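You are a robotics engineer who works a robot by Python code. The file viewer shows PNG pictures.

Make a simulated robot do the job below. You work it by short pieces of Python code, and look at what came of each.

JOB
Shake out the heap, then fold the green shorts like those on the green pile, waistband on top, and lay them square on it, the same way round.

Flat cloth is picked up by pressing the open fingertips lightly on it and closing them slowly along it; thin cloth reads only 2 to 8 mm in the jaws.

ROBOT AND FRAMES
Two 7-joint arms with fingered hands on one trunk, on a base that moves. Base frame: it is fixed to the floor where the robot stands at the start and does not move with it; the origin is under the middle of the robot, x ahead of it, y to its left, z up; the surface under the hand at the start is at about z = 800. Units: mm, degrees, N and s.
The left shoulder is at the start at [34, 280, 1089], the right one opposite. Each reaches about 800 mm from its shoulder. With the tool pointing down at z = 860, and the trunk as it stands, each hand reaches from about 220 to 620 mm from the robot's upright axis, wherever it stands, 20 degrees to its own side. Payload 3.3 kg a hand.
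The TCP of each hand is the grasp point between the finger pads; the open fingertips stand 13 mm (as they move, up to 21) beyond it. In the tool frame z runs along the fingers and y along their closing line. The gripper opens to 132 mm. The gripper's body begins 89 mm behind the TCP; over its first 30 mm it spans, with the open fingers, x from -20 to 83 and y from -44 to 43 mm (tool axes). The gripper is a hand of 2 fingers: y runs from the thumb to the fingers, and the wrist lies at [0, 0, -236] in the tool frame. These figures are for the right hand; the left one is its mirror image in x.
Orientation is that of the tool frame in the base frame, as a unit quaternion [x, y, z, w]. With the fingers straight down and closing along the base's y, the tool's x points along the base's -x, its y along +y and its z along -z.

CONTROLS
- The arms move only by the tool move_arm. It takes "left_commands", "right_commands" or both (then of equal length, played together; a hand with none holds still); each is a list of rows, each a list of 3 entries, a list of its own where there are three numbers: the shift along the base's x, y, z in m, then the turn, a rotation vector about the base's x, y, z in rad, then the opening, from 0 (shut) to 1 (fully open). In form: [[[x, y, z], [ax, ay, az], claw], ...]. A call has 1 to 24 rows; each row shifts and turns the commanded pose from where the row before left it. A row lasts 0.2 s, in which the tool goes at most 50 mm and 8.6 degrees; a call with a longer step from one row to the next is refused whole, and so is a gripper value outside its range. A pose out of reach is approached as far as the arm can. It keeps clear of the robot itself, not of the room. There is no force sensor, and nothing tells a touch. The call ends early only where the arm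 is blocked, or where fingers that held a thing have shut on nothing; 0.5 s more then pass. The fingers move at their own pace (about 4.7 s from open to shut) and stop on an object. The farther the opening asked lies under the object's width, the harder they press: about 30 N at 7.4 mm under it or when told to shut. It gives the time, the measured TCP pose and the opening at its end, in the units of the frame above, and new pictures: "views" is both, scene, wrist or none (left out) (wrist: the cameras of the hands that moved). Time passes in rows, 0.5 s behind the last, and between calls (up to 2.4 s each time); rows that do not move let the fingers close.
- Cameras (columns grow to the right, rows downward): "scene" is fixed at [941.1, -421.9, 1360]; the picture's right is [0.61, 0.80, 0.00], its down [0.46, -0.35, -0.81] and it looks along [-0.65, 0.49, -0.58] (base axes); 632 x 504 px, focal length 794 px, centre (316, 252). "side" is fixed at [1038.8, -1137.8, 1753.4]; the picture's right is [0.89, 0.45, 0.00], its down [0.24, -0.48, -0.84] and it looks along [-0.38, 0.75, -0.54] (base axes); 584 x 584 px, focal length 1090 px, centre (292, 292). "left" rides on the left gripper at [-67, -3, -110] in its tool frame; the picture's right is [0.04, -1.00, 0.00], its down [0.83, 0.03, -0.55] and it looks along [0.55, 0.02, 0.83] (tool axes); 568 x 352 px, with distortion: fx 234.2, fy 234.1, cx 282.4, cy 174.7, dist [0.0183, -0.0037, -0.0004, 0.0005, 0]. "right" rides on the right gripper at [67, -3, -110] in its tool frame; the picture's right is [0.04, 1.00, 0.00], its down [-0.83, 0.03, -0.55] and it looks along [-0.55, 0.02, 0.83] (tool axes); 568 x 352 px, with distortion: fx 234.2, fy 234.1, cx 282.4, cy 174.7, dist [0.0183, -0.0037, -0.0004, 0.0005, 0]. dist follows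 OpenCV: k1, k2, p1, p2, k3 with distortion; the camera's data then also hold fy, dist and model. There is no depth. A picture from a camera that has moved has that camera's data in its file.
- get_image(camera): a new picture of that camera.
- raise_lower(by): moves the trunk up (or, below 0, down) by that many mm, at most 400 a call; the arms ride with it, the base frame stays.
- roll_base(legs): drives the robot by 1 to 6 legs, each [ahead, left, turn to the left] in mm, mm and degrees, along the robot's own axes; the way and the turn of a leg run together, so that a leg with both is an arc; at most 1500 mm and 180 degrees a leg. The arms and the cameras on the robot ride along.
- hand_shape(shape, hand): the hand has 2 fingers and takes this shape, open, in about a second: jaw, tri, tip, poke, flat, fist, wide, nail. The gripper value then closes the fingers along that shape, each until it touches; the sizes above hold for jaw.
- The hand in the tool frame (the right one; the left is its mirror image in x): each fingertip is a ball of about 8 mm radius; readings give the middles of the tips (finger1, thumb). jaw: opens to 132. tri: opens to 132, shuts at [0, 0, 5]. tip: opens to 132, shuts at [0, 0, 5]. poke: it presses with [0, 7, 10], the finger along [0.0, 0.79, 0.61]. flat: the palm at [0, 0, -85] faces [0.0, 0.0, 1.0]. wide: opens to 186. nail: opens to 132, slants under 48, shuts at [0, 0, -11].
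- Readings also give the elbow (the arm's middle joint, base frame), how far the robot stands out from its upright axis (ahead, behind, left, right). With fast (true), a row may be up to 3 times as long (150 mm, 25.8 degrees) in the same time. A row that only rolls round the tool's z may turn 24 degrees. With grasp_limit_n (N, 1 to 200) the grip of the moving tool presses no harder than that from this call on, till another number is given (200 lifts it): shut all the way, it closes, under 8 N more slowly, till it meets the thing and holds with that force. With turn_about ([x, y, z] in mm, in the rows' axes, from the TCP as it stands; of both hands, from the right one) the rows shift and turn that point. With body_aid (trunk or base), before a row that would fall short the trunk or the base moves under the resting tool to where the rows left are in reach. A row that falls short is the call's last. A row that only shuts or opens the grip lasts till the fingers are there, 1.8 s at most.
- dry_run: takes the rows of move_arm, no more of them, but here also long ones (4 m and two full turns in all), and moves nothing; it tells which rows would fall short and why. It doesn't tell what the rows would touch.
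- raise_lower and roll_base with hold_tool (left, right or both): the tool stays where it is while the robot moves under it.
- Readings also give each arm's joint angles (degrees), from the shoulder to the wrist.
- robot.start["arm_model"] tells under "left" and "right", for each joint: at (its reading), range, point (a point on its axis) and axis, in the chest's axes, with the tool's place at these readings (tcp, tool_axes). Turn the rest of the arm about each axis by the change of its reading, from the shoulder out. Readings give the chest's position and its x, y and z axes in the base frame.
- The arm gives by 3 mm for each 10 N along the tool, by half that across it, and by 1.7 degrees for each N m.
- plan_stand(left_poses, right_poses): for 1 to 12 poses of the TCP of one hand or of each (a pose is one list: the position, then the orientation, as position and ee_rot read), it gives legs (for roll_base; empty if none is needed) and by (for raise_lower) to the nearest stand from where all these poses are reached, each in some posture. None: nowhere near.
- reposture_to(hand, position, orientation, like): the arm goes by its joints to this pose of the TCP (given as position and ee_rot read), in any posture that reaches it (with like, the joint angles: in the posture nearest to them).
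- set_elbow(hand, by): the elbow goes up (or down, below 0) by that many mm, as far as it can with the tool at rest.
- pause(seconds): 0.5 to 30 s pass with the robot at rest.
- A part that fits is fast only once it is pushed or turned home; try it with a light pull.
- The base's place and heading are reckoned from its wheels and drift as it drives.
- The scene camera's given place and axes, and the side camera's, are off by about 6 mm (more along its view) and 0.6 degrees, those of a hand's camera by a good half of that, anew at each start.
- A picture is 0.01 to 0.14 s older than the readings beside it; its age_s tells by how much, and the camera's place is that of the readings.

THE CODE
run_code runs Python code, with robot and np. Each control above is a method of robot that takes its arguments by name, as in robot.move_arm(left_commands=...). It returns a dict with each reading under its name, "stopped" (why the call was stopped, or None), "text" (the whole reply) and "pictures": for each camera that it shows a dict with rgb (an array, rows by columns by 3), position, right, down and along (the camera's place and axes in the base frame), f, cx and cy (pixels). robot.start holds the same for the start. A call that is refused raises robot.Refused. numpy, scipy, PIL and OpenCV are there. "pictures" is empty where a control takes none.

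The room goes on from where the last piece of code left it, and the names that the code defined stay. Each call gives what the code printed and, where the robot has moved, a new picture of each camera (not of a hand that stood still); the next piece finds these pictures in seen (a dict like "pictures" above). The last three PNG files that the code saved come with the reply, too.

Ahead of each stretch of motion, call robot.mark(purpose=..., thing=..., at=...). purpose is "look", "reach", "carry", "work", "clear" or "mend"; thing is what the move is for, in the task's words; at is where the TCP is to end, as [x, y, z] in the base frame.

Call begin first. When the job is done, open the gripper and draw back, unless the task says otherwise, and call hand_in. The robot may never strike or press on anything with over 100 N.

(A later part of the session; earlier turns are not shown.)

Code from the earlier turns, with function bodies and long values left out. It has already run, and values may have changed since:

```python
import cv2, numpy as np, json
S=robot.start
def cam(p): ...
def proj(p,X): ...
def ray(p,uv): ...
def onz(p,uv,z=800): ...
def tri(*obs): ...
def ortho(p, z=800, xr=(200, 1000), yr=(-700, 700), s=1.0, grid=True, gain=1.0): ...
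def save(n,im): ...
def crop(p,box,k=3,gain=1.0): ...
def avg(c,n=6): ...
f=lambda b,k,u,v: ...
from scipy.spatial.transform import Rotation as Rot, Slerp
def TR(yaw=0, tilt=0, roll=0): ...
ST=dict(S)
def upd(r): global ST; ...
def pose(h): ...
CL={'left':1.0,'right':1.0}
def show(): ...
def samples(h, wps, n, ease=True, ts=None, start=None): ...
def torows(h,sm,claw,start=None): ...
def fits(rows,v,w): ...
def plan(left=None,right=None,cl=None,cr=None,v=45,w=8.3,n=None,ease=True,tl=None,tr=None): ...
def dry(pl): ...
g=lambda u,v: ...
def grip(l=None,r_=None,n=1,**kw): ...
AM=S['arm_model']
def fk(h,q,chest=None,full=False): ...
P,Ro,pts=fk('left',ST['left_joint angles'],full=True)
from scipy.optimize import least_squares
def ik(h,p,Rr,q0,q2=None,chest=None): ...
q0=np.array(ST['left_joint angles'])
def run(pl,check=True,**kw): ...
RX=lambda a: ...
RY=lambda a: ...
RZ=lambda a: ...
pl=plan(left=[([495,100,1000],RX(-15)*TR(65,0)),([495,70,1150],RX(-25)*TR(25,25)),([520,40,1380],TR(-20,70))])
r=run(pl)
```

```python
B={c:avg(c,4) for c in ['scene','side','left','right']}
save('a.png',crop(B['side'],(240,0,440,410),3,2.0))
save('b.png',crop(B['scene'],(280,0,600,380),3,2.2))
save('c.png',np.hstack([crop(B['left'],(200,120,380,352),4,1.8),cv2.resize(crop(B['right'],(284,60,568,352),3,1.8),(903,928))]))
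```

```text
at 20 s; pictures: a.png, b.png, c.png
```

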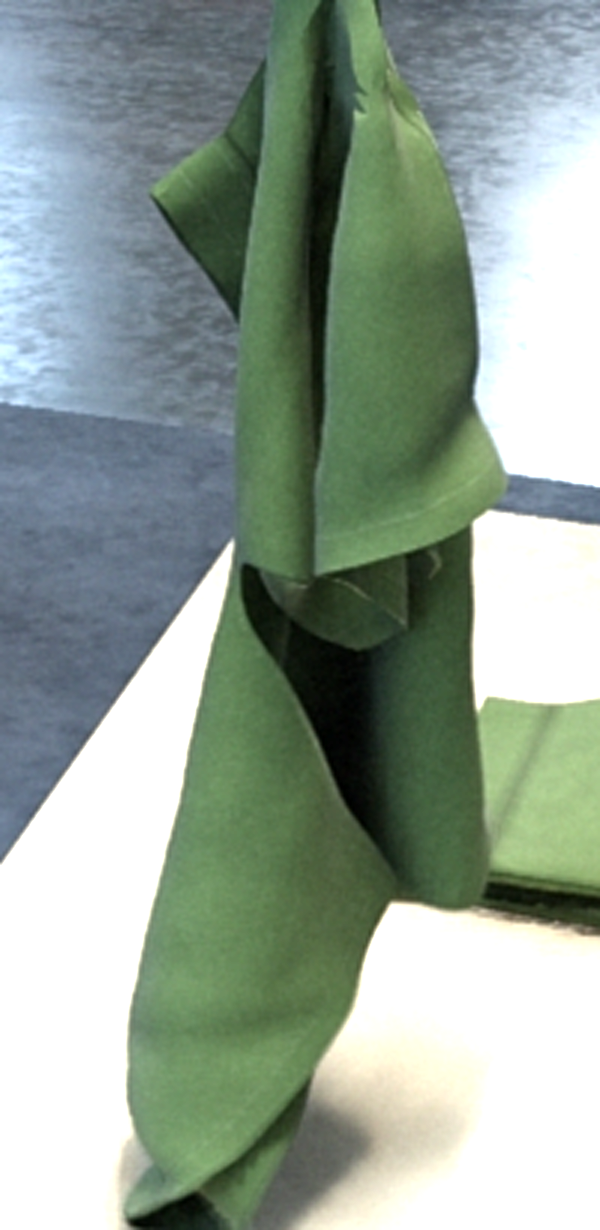

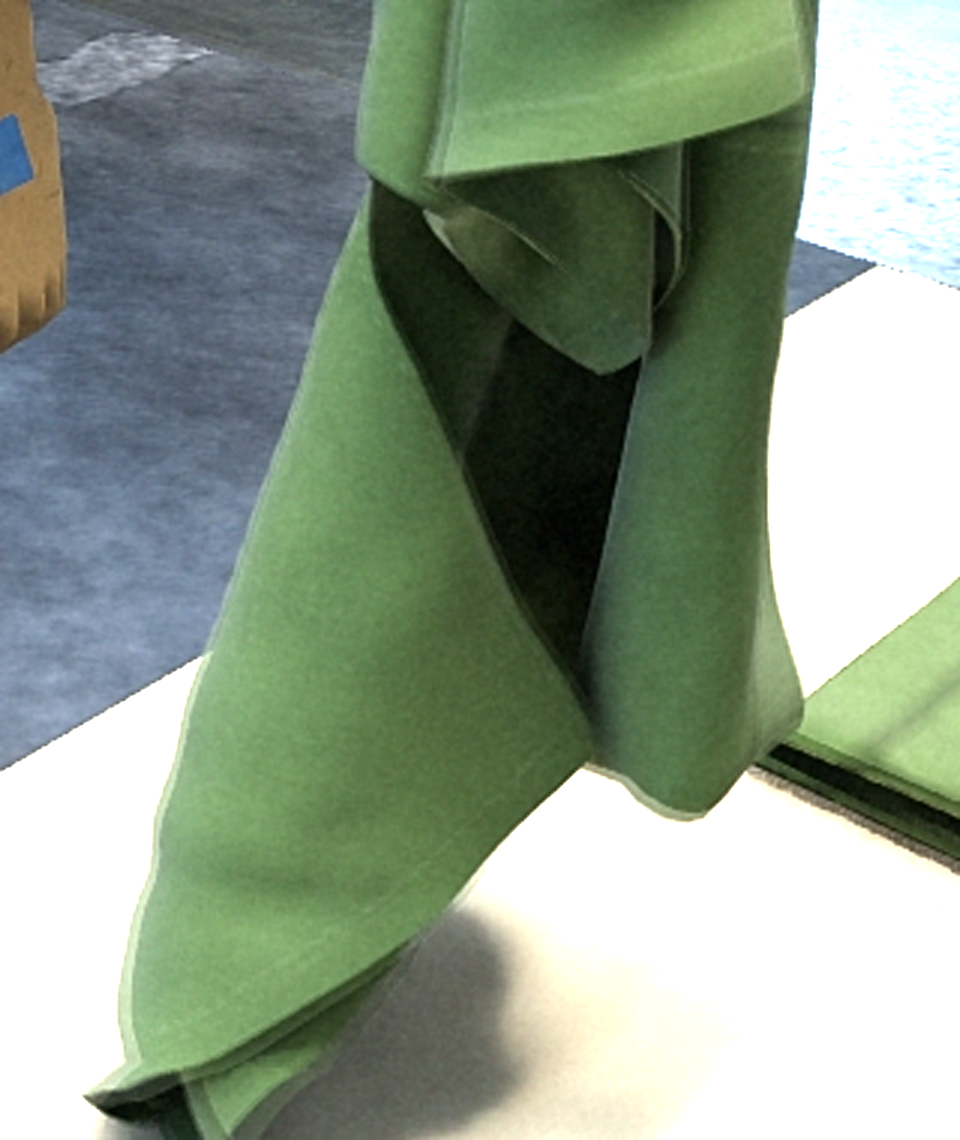

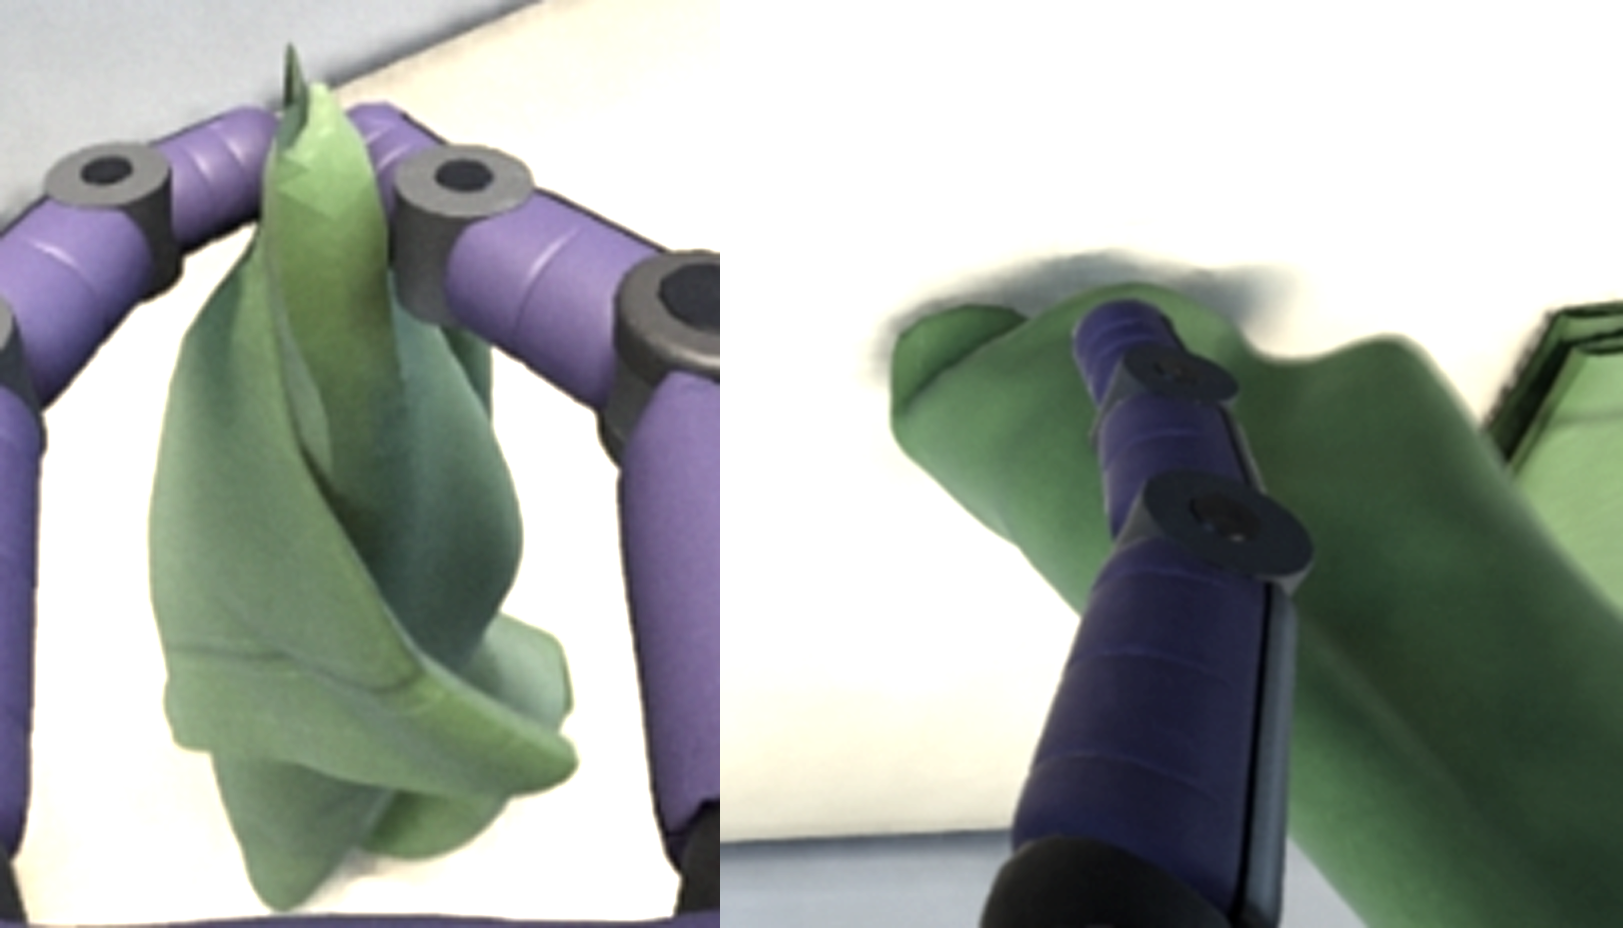

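```python
B={c:avg(c,3) for c in ['scene','side','left']}
save('a.png',np.hstack([crop(B['side'],(280,0,370,120),8,2.2),crop(B['left'],(230,232,360,352),8,1.8)]))
fs=lambda u,v:f((240,0),3,u,v); fl=lambda u,v:f((200,120),4,u,v)
print('corner',tri((B['side'],fs(152,195)),(B['left'],fl(574,765))))
print('junction',tri((B['side'],fs(225,131)),(B['left'],fl(422,675))))
print('tip',tri((B['side'],(258,391)),(B['scene'],(298,331))))
```

```text
corner (array([ 451.3,   18.4, 1263.4]), [0.4, 0.4])
junction (array([ 473.2,   42.5, 1286.8]), [0.6, 0.6])
tip (array([438.2, -62.5, 808.7]), [4.7, 4.7])
at 20 s; pictures: a.png
```

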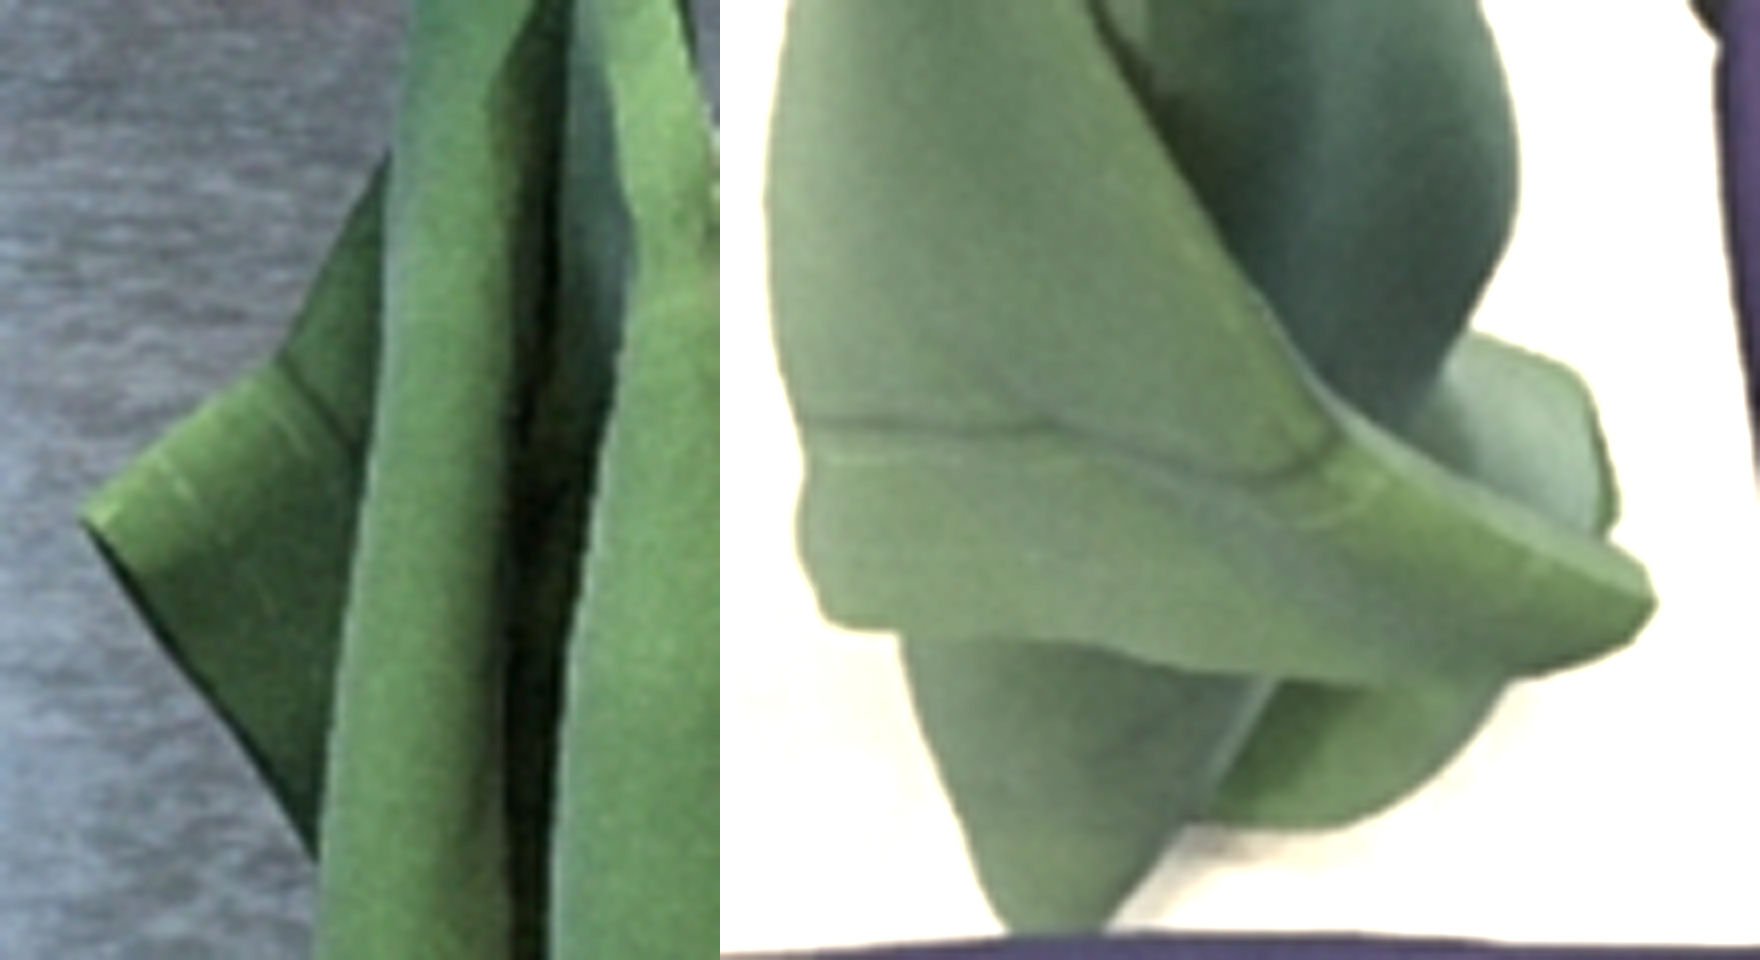

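```python
# top edge of the flap
pe=f((280,0),8,316,852)
best=min(((tri((B['side'],pe),(B['left'],f((230,232),8,u-720,v)))) for u,v in [(1500,682),(1400,687),(1300,678),(1200,668),(1100,645),(1000,637),(900,632)]),key=lambda t:t[1][0]); print(best)
GA=np.array([465,33,1259.]); RA=TR(46,80); dA=RA.as_matrix()[:,2]
pre=GA-65*dA
pl=plan(right=[([385,-120,1160],TR(23,40)),(pre,RA)],cr=0.33)
robot.mark(purpose='reach',thing='waist corner of the green shorts',at=GA.tolist())
r=run(pl); show()
```

```text
(array([ 471.4,   58. , 1197.2]), [0.9, 0.9])
left [ 519.5   39.7 1379.3] z [ 0.88 -0.32 -0.34] y [ 0.34  0.94 -0.  ] w 0.0 tips [[0.3, 13.1, 6.5], [0.0, -4.0, 4.9]] q [163.9, 3.3, -110.0, 60.7, -55.9, 20.0, -123.6] elb [142.0, 271.0, 1362.0]
right [ 418.8  -13.1 1271.2] z [ 0.68  0.71 -0.17] y [-0.72  0.69 -0.  ] w 41.8 tips [[-1.2, 30.5, 5.3], [0.1, -29.9, 4.4]] q [142.2, 35.1, -81.9, 118.7, -47.8, -11.5, 57.8] elb [199.0, -425.0, 1283.0]
clock 24.0 stopped None base [2.7, -3.8, -0.2] chest [17.2, -0.7, 1090.3]
at 24 s; pictures: scene, right, side
```

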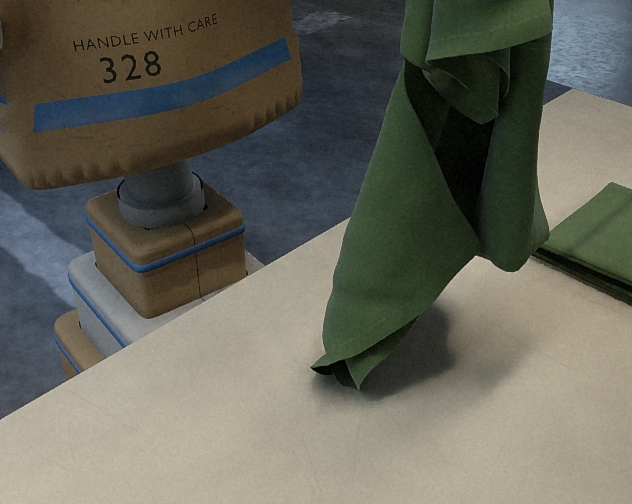

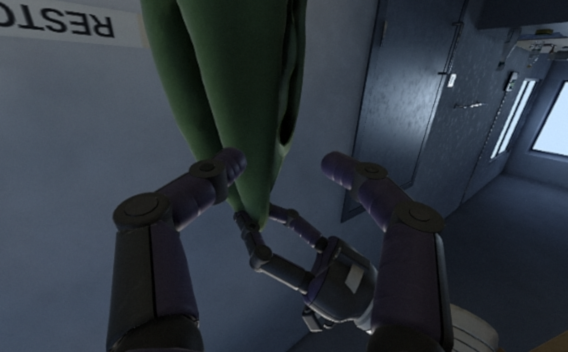

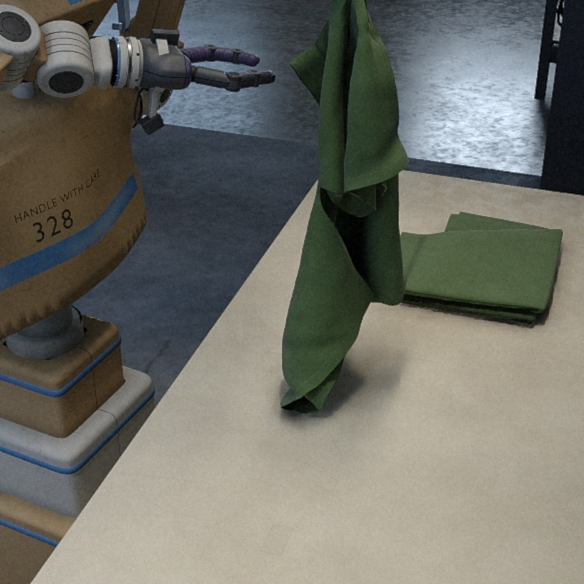

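```python
C={c:robot.get_image(camera=c)['pictures'][c] for c in ['right','side','left']}
def mk(p,pts,box,k,gain):
    im=crop(p,box,k,gain).copy()
    for X in pts:
        u,v=proj(p,X); cv2.circle(im,(int((u-box[0]+.5)*k),int((v-box[1]+.5)*k)),5,(255,0,0),1)
    return im
pts=[[451.3,18.4,1263.4],[473.2,42.5,1286.8],[471.4,58,1197.2],GA+5*dA]
save('a.png',np.hstack([mk(C['right'],pts,(200,0,360,240),4,3.0),mk(C['side'],pts,(260,0,350,120),8,2.0),mk(C['left'],pts,(280,232,400,352),8,1.6)]))
```

```text
at 24 s; pictures: none, as the robot has not moved
```

View /workdir/runs/start0/a.png

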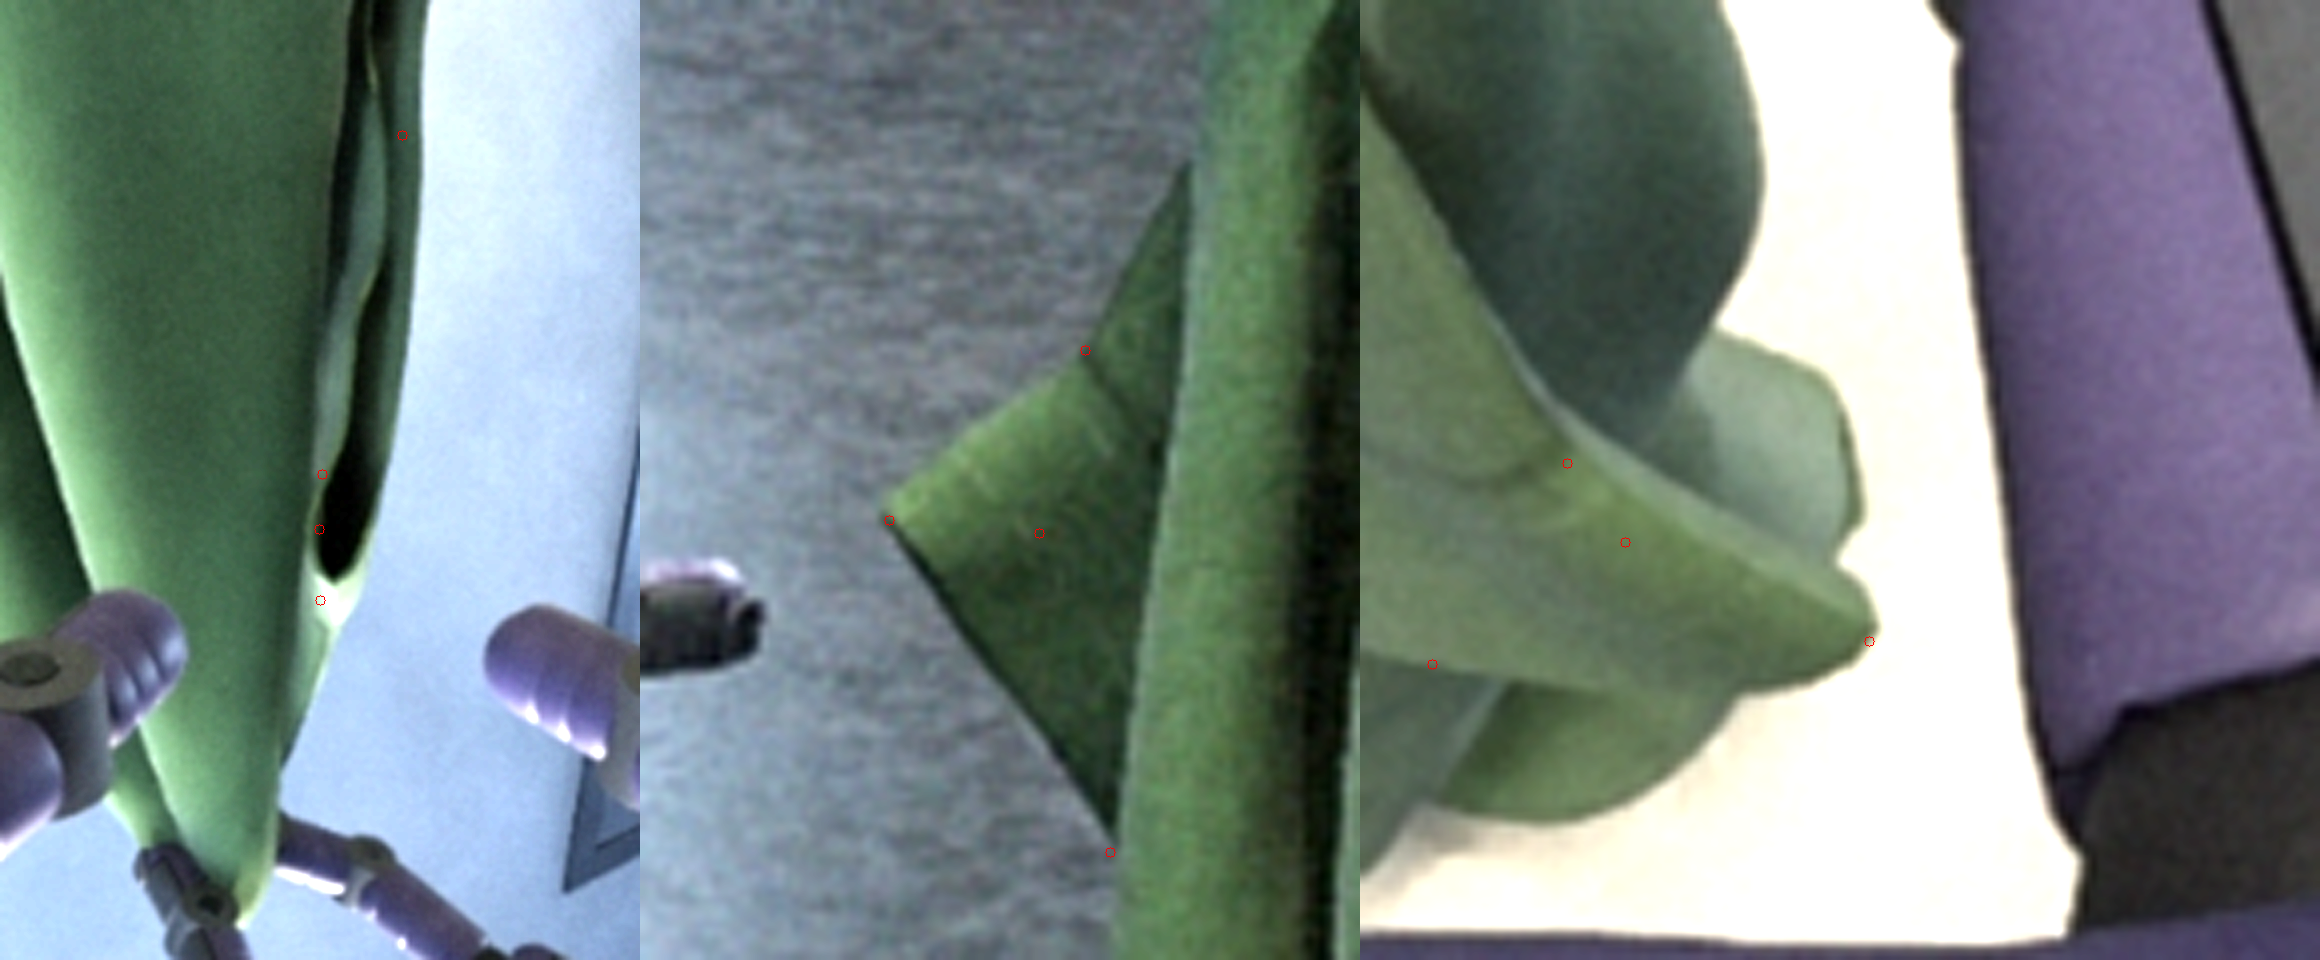

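```python
GA2=GA+3*RA.as_matrix()[:,1]+2*dA
r=run(plan(right=[(GA2,RA)],cr=0.3,v=25))
C2=robot.get_image(camera='right')['pictures']['right']
grip(r_=0.0,n=1); show()
C3=robot.get_image(camera='right')['pictures']['right']
save('a.png',np.hstack([crop(C2,(184,40,384,280),4,3.0),crop(C3,(184,40,384,280),4,3.0)]))
```

```text
left [ 519.6   40.  1379.3] z [ 0.88 -0.32 -0.34] y [ 0.34  0.94 -0.  ] w 0.0 tips [[0.3, 13.1, 6.5], [0.0, -4.0, 4.9]] q [164.1, 3.2, -110.1, 60.4, -55.9, 20.2, -123.7] elb [141.0, 270.0, 1361.0]
right [ 464.4   36.7 1259.4] z [ 0.68  0.71 -0.17] y [-0.72  0.69 -0.  ] w 0.0 tips [[0.0, 9.4, 6.4], [-0.8, -5.7, 6.2]] q [137.3, 24.9, -86.0, 107.3, -42.4, -15.5, 51.2] elb [232.0, -377.0, 1281.0]
clock 28.6 stopped None base [2.7, -3.8, -0.2] chest [17.6, -0.4, 1089.6]
at 29 s; pictures: scene, right, side, a.png
```

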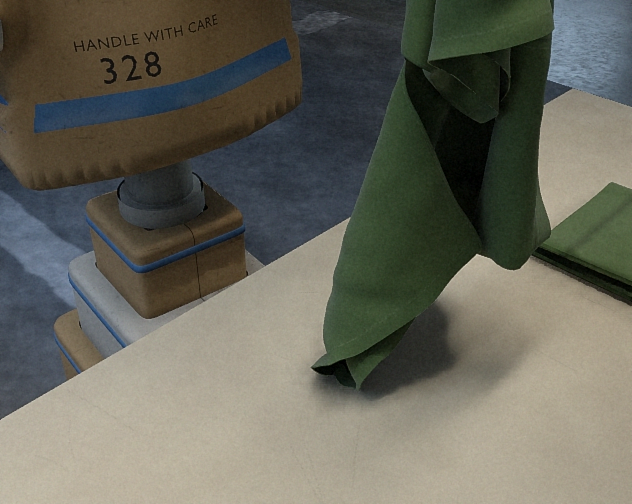

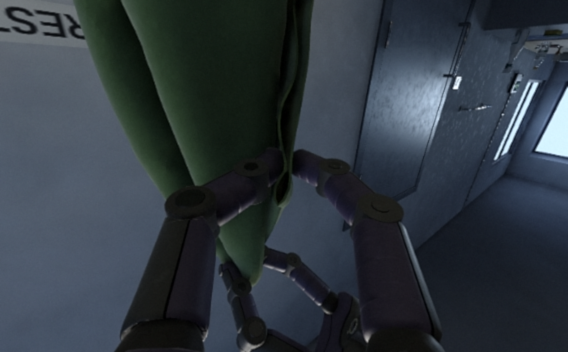

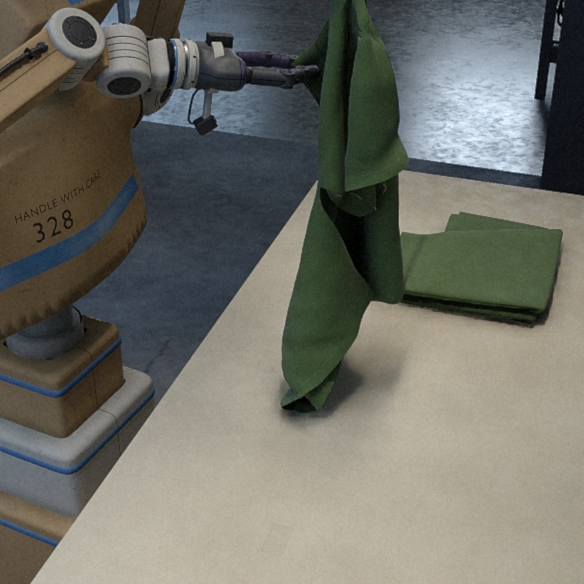

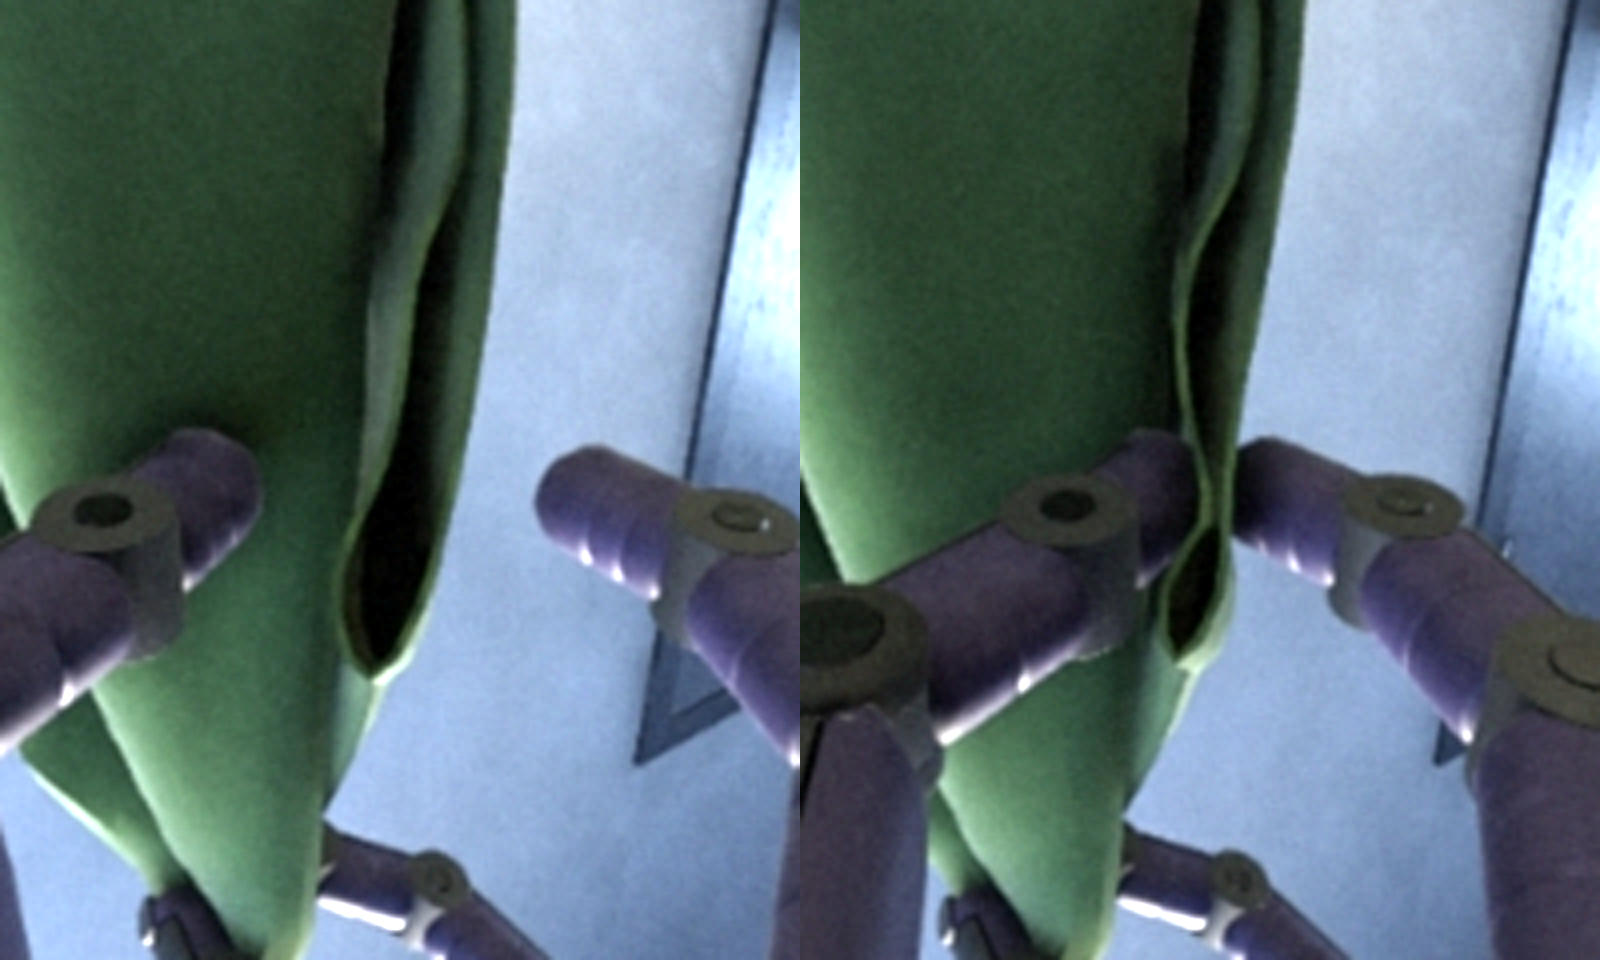

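```python
pl=plan(left=[([490,130,1370],TR(-25,72)),([450,230,1230],TR(-30,60))],right=[([480,0,1265],TR(38,62)),([490,-50,1270],TR(28,45))],cl=0.45,cr=0.0,v=40)
dry(pl)
robot.mark(purpose='clear',thing='side of the green shorts (left hand lets go)',at=[450,230,1230])
grip(l=0.3,n=1)
r=run(pl); show()
```

```text
DRY 10 every row is in reach
left fingertips at the last pose, as now bent (base frame): [[461.0, 239.0, 1227.0], [452.0, 224.0, 1227.0]]
right fingertips at the last pose, as now bent (base frame): [[489.0, -39.0, 1265.0], [497.0, -53.0, 1265.0]]
left [ 449.8  229.7 1230.4] z [ 0.75 -0.43 -0.5 ] y [0.5  0.87 0.01] w 59.5 tips [[0.5, 38.5, 5.0], [0.0, -37.7, 3.8]] q [152.3, 53.6, -89.3, 109.3, -70.2, 15.7, -137.4] elb [135.0, 498.0, 1256.0]
right [ 489.6  -50.1 1269.7] z [ 0.63  0.33 -0.71] y [-0.46  0.89  0.  ] w 0.0 tips [[0.0, 8.8, 6.2], [-0.8, -5.7, 6.2]] q [157.7, 1.4, -107.0, 54.0, -72.1, 38.9, 39.0] elb [169.0, -260.0, 1348.0]
clock 34.9 stopped None base [2.7, -3.8, -0.2] chest [17.2, 1.2, 1089.7]
at 35 s; pictures: scene, right, left, side
```

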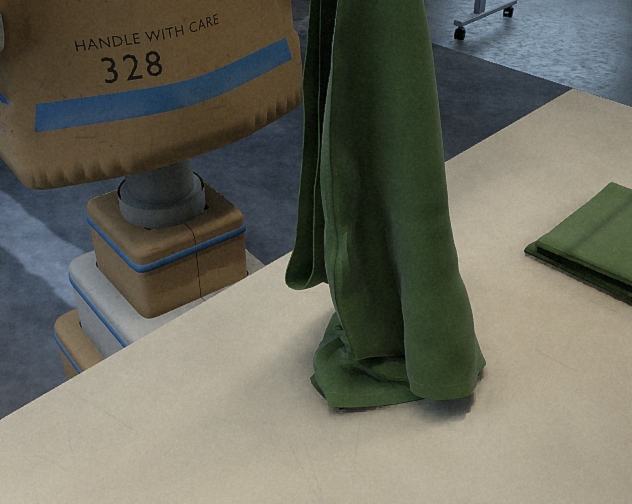

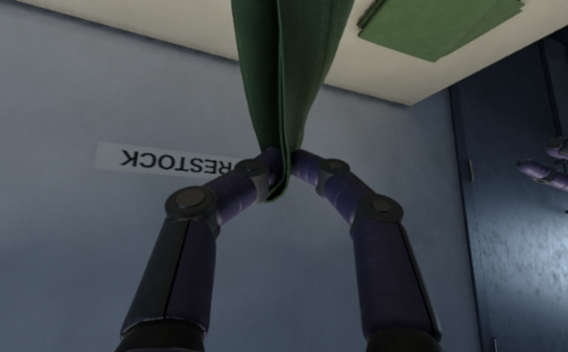

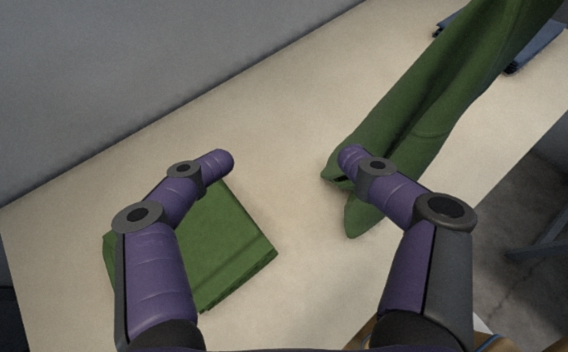

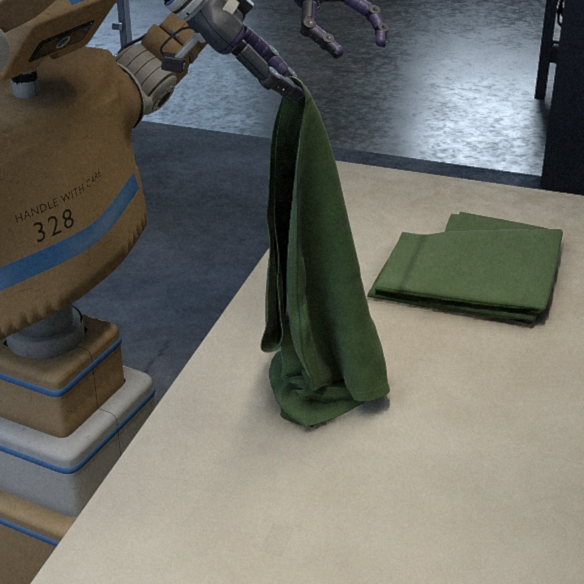

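```python
print(tri((seen['scene'],(296,289)),(seen['side'],(268,351))))
robot.mark(purpose='work',thing='green shorts (lift clear to shake out)',at=[490,-50,1480])
r=upd(robot.raise_lower(by=210)); show(); print(r['text'])
```

```text
(array([469.7, -86.7, 900.1]), [1.3, 1.3])
left [ 450.9  230.6 1439.3] z [ 0.75 -0.43 -0.5 ] y [0.5  0.87 0.01] w 59.5 tips [[0.5, 38.5, 5.0], [0.0, -37.7, 3.8]] q [132.2, 50.5, -66.6, 104.9, -83.5, 9.3, -142.5] elb [167.0, 488.0, 1445.0]
right [ 490.8  -49.  1479.1] z [ 0.63  0.33 -0.71] y [-0.46  0.89 -0.  ] w 0.0 tips [[0.0, 8.8, 6.2], [-0.8, -5.7, 6.2]] q [150.0, -3.0, -101.2, 40.8, -81.1, 34.5, 27.5] elb [173.0, -237.0, 1547.0]
clock 38.4 stopped None base [2.7, -3.8, -0.2] chest [5.8, 1.9, 1299.2]
clock: 38.4
left_position: [450.9, 230.6, 1439.3]
left_ee_rot: [0.225, 0.836, -0.127, 0.484]
left_width: 59.5
left_shape: jaw
left_fingertips: [[0.5, 38.5, 5.0], [0.0, -37.7, 3.8]]
left_joint angles: [132.2, 50.5, -66.6, 104.9, -83.5, 9.3, -142.5]
left_elbow: [167.0, 488.0, 1445.0]
right_position: [490.8, -49.0, 1479.1]
right_ee_rot: [-0.221, 0.897, 0.091, 0.371]
right_width: 0.0
right_shape: jaw
right_fingertips: [[0.0, 8.8, 6.2], [-0.8, -5.7, 6.2]]
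right_joint angles: [150.0, -3.0, -101.2, 40.8, -81.1, 34.5, 27.5]
right_elbow: [173.0, -237.0, 1547.0]
trunk travel left (down, up): [-581.0, 179.0]
robot x, y, heading: [2.7, -3.8, -0.2]
stands out: [510.0, 280.0, 560.0, 330.0]
chest position: [5.8, 1.9, 1299.2]
chest axes: [[0.9999, 0.0, -0.01], [0.0, 1.0, -0.0015], [0.01, 0.0015, 0.9999]]
at 38 s; pictures: scene, right, left, side
```

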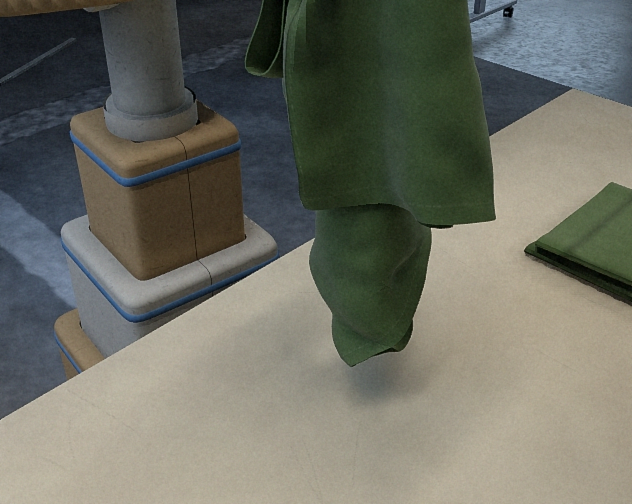

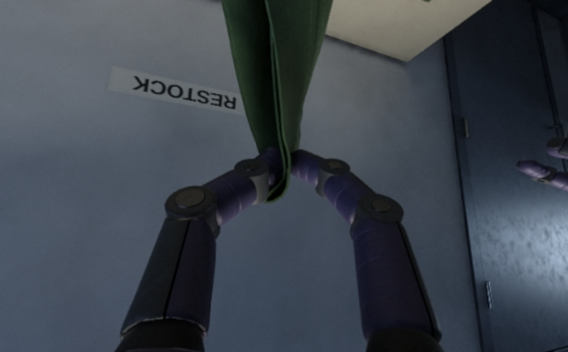

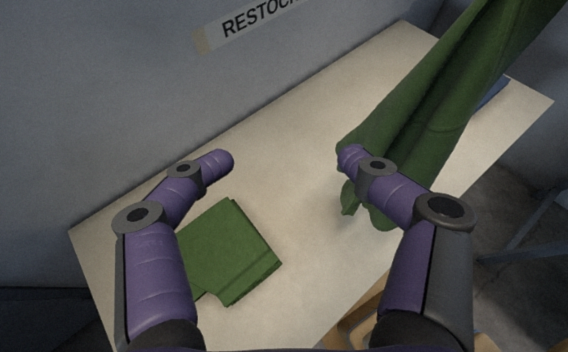

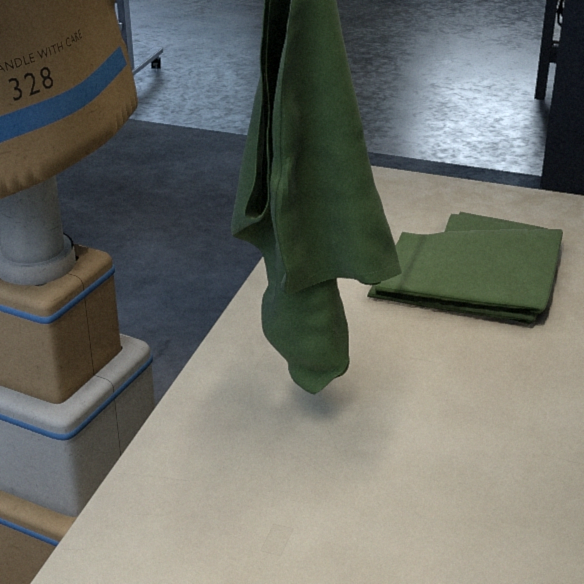

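```python
def pics(*cs): return {c:robot.get_image(camera=c)['pictures'][c] for c in cs}
D=pics('scene','side','left')
save('a.png',np.hstack([crop(D['scene'],(220,0,340,120),8,2.6),crop(D['side'],(210,150,330,270),8,2.6)]))
save('b.png',crop(D['left'],(320,0,568,260),4,2.2))
save('c.png',crop(D['side'],(200,0,420,410),3,2.4))
```

```text
at 42 s; pictures: a.png, b.png, c.png
```

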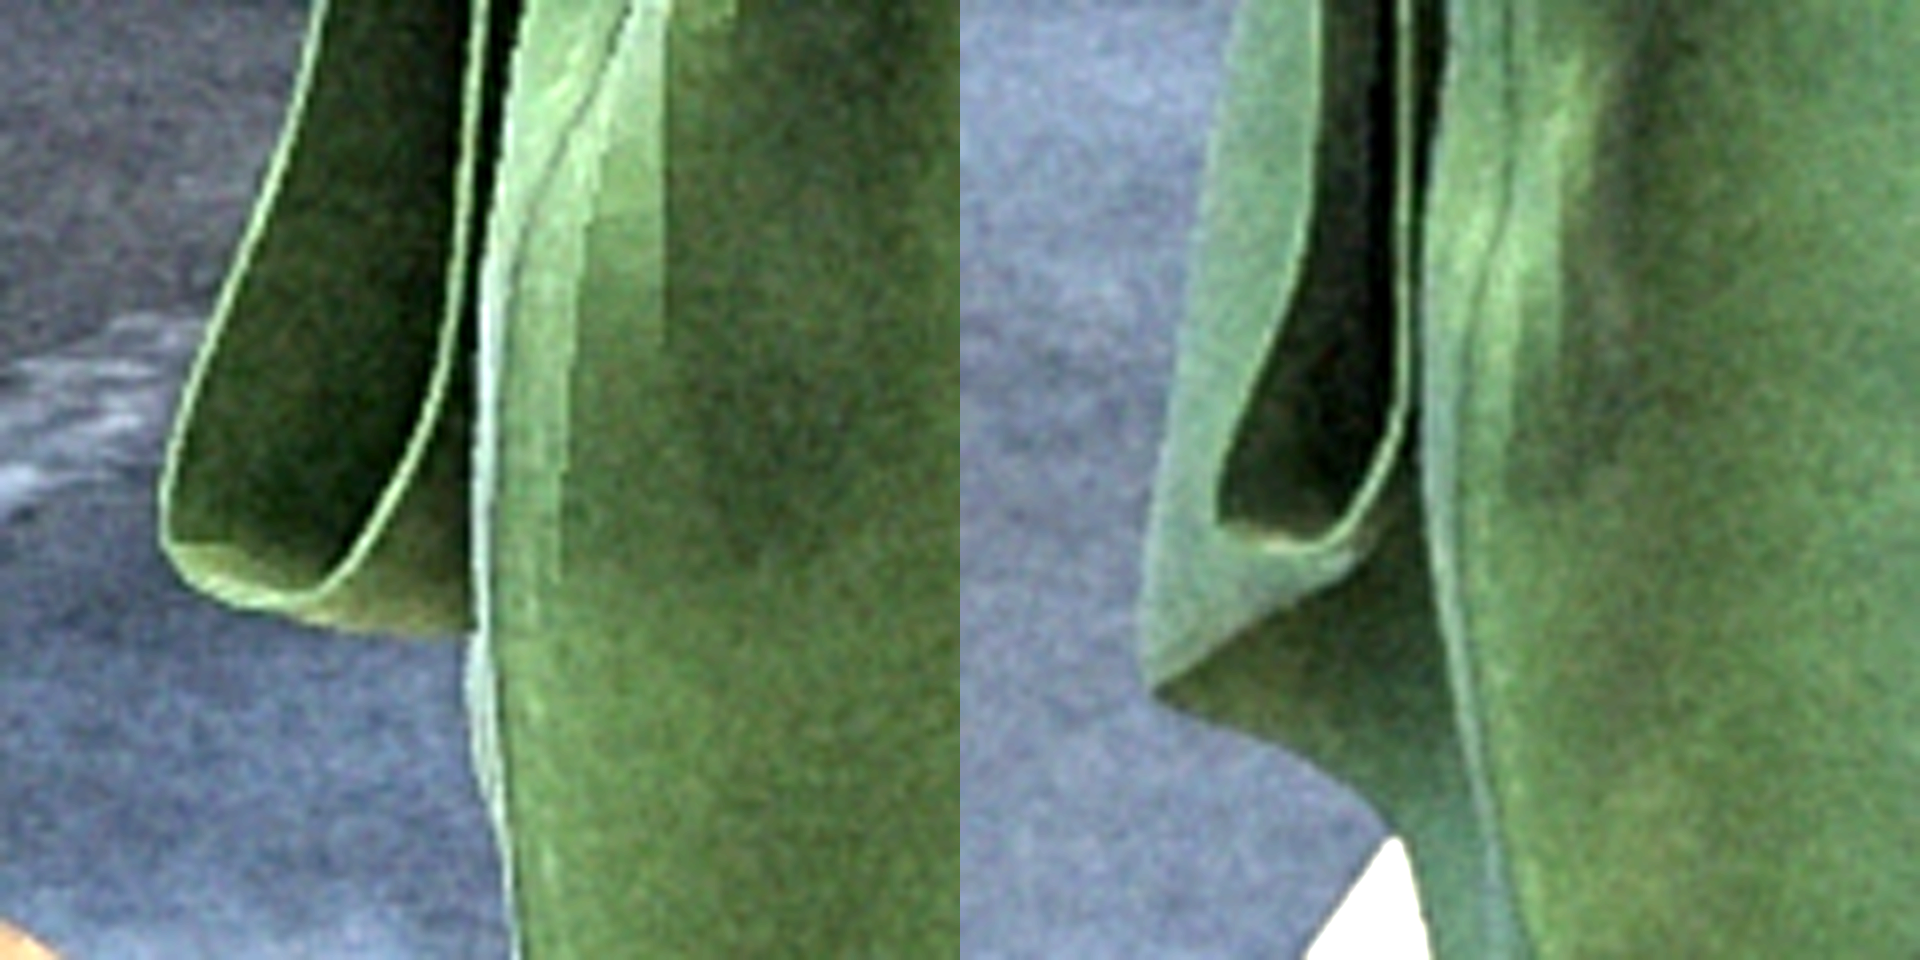

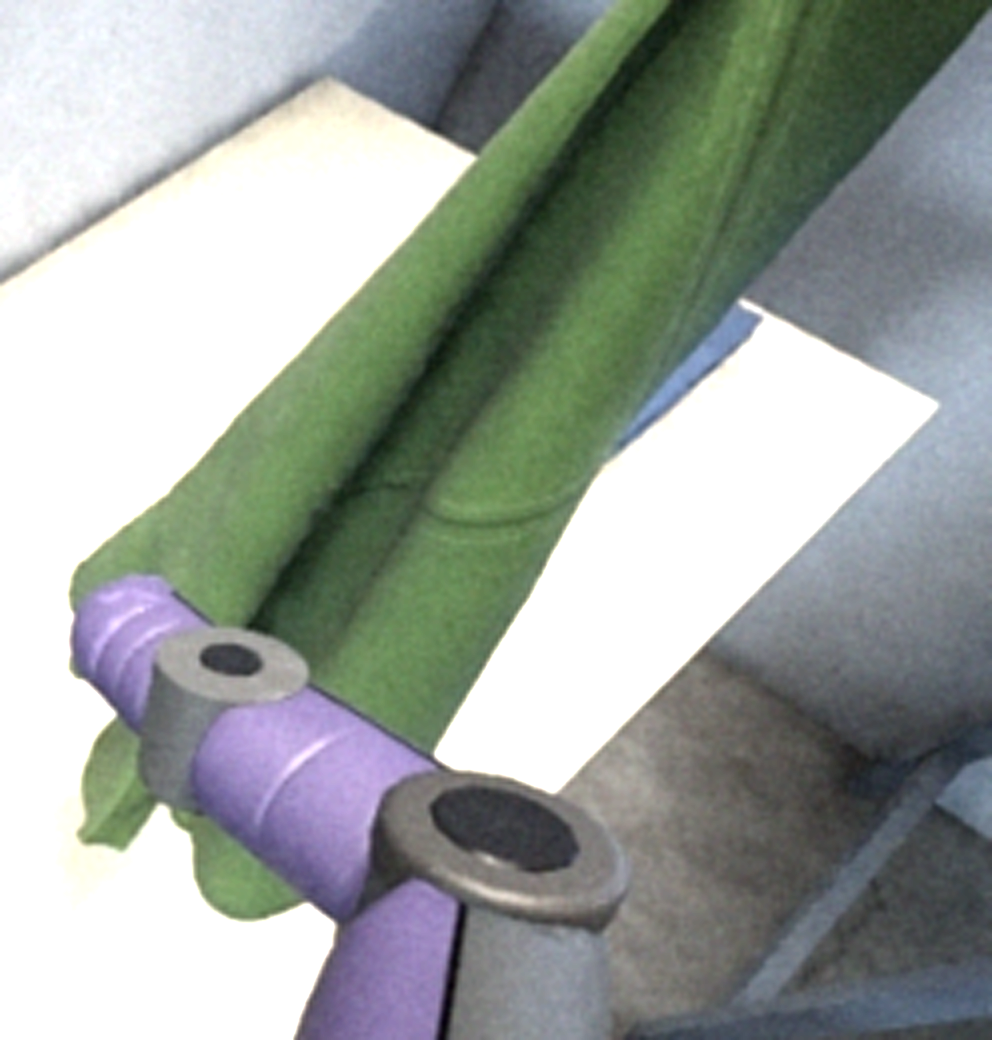

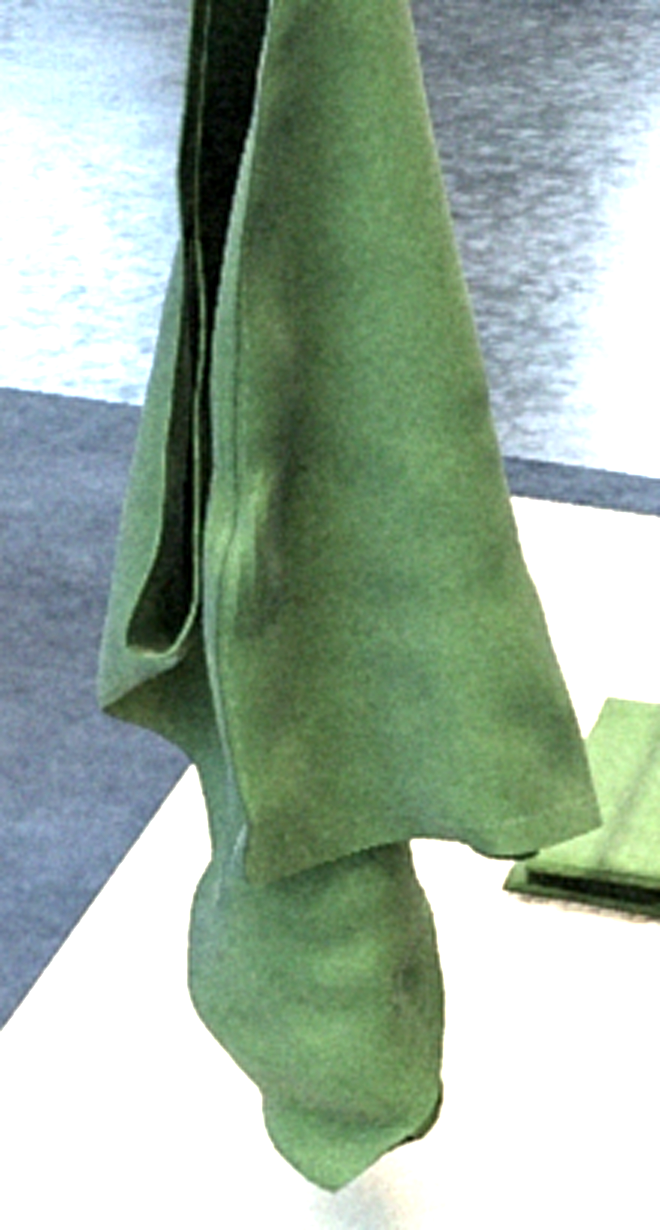

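```python
print('B',tri((D['scene'],f((220,0),8,270,605)),(D['side'],f((210,150),8,1290-960,548))))
print('pt',tri((D['side'],f((210,150),8,1152-960,690)),(D['left'],f((320,0),4,250,915))))
def path(a,b,pa,pb,k=4):
    return [(np.array(pa)+(np.array(pb)-pa)*t,TR(*(np.array(a)+(np.array(b)-np.array(a))*t))) for t in np.arange(1,k+1)/k]
wr=path((28,45,0),(15,55,-100),pose('right')[0],[560,-30,1475])
wl=path((-30,60,0),(-25,85,180),pose('left')[0],[440,130,1130])
pl=plan(left=wl,right=wr,w=8.55)
dry(pl)
q=np.array(ST['right_joint angles'])
for p,Rr in wr:
    q,e=ik('right',p,Rr,q); print(q,e)
q=np.array(ST['left_joint angles'])
for p,Rr in wl+[([545,0,1120],TR(-15,88,180))]:
    q,e=ik('left',np.array(p),Rr,q); print(q,e)
```

```text
B (array([ 467.9, -121.2, 1119.6]), [1.1, 1.1])
pt (array([ 387.4,    4.8, 1006.1]), [16.4, 16.4])
DRY 24 left hand would fall short: row 13, 14, 15, 16, 17 (row 13: joint 3, 4 at its end (1 is at the shoulder); short by 10.0 mm and 5.0 degrees; another posture of the arm reaches the last pose; with body_aid the robot looks for a place from which the rows are in reach)
left fingertips at the last pose, as now bent (base frame): [[427.0, 93.0, 1130.0], [459.0, 162.0, 1130.0]]
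right fingertips at the last pose, as now bent (base frame): [[569.0, -29.0, 1479.0], [560.0, -29.0, 1467.0]]
[146.  -5. -95.  36. -83.  25.  51.] 0.0
[143.  -8. -90.  30. -84.  16.  75.] 0.0
[141. -11. -85.  24. -83.   7.  99.] 0.0
[140. -17. -86.  14. -81.   5. 122.] 0.0
[119.  58. -66. 129. -72.  -7. -84.] 0.0
[115.  60. -85. 144. -56. -33. -36.] 0.0
[ 81.  61. -93. 144.   0. -56. -49.] 8.0
[ 38.  44. -87. 137.  56. -42. -72.] 0.0
[ 44.   6. -83.  94.  60. -44. -73.] 0.0
at 44 s; pictures: scene, side
```

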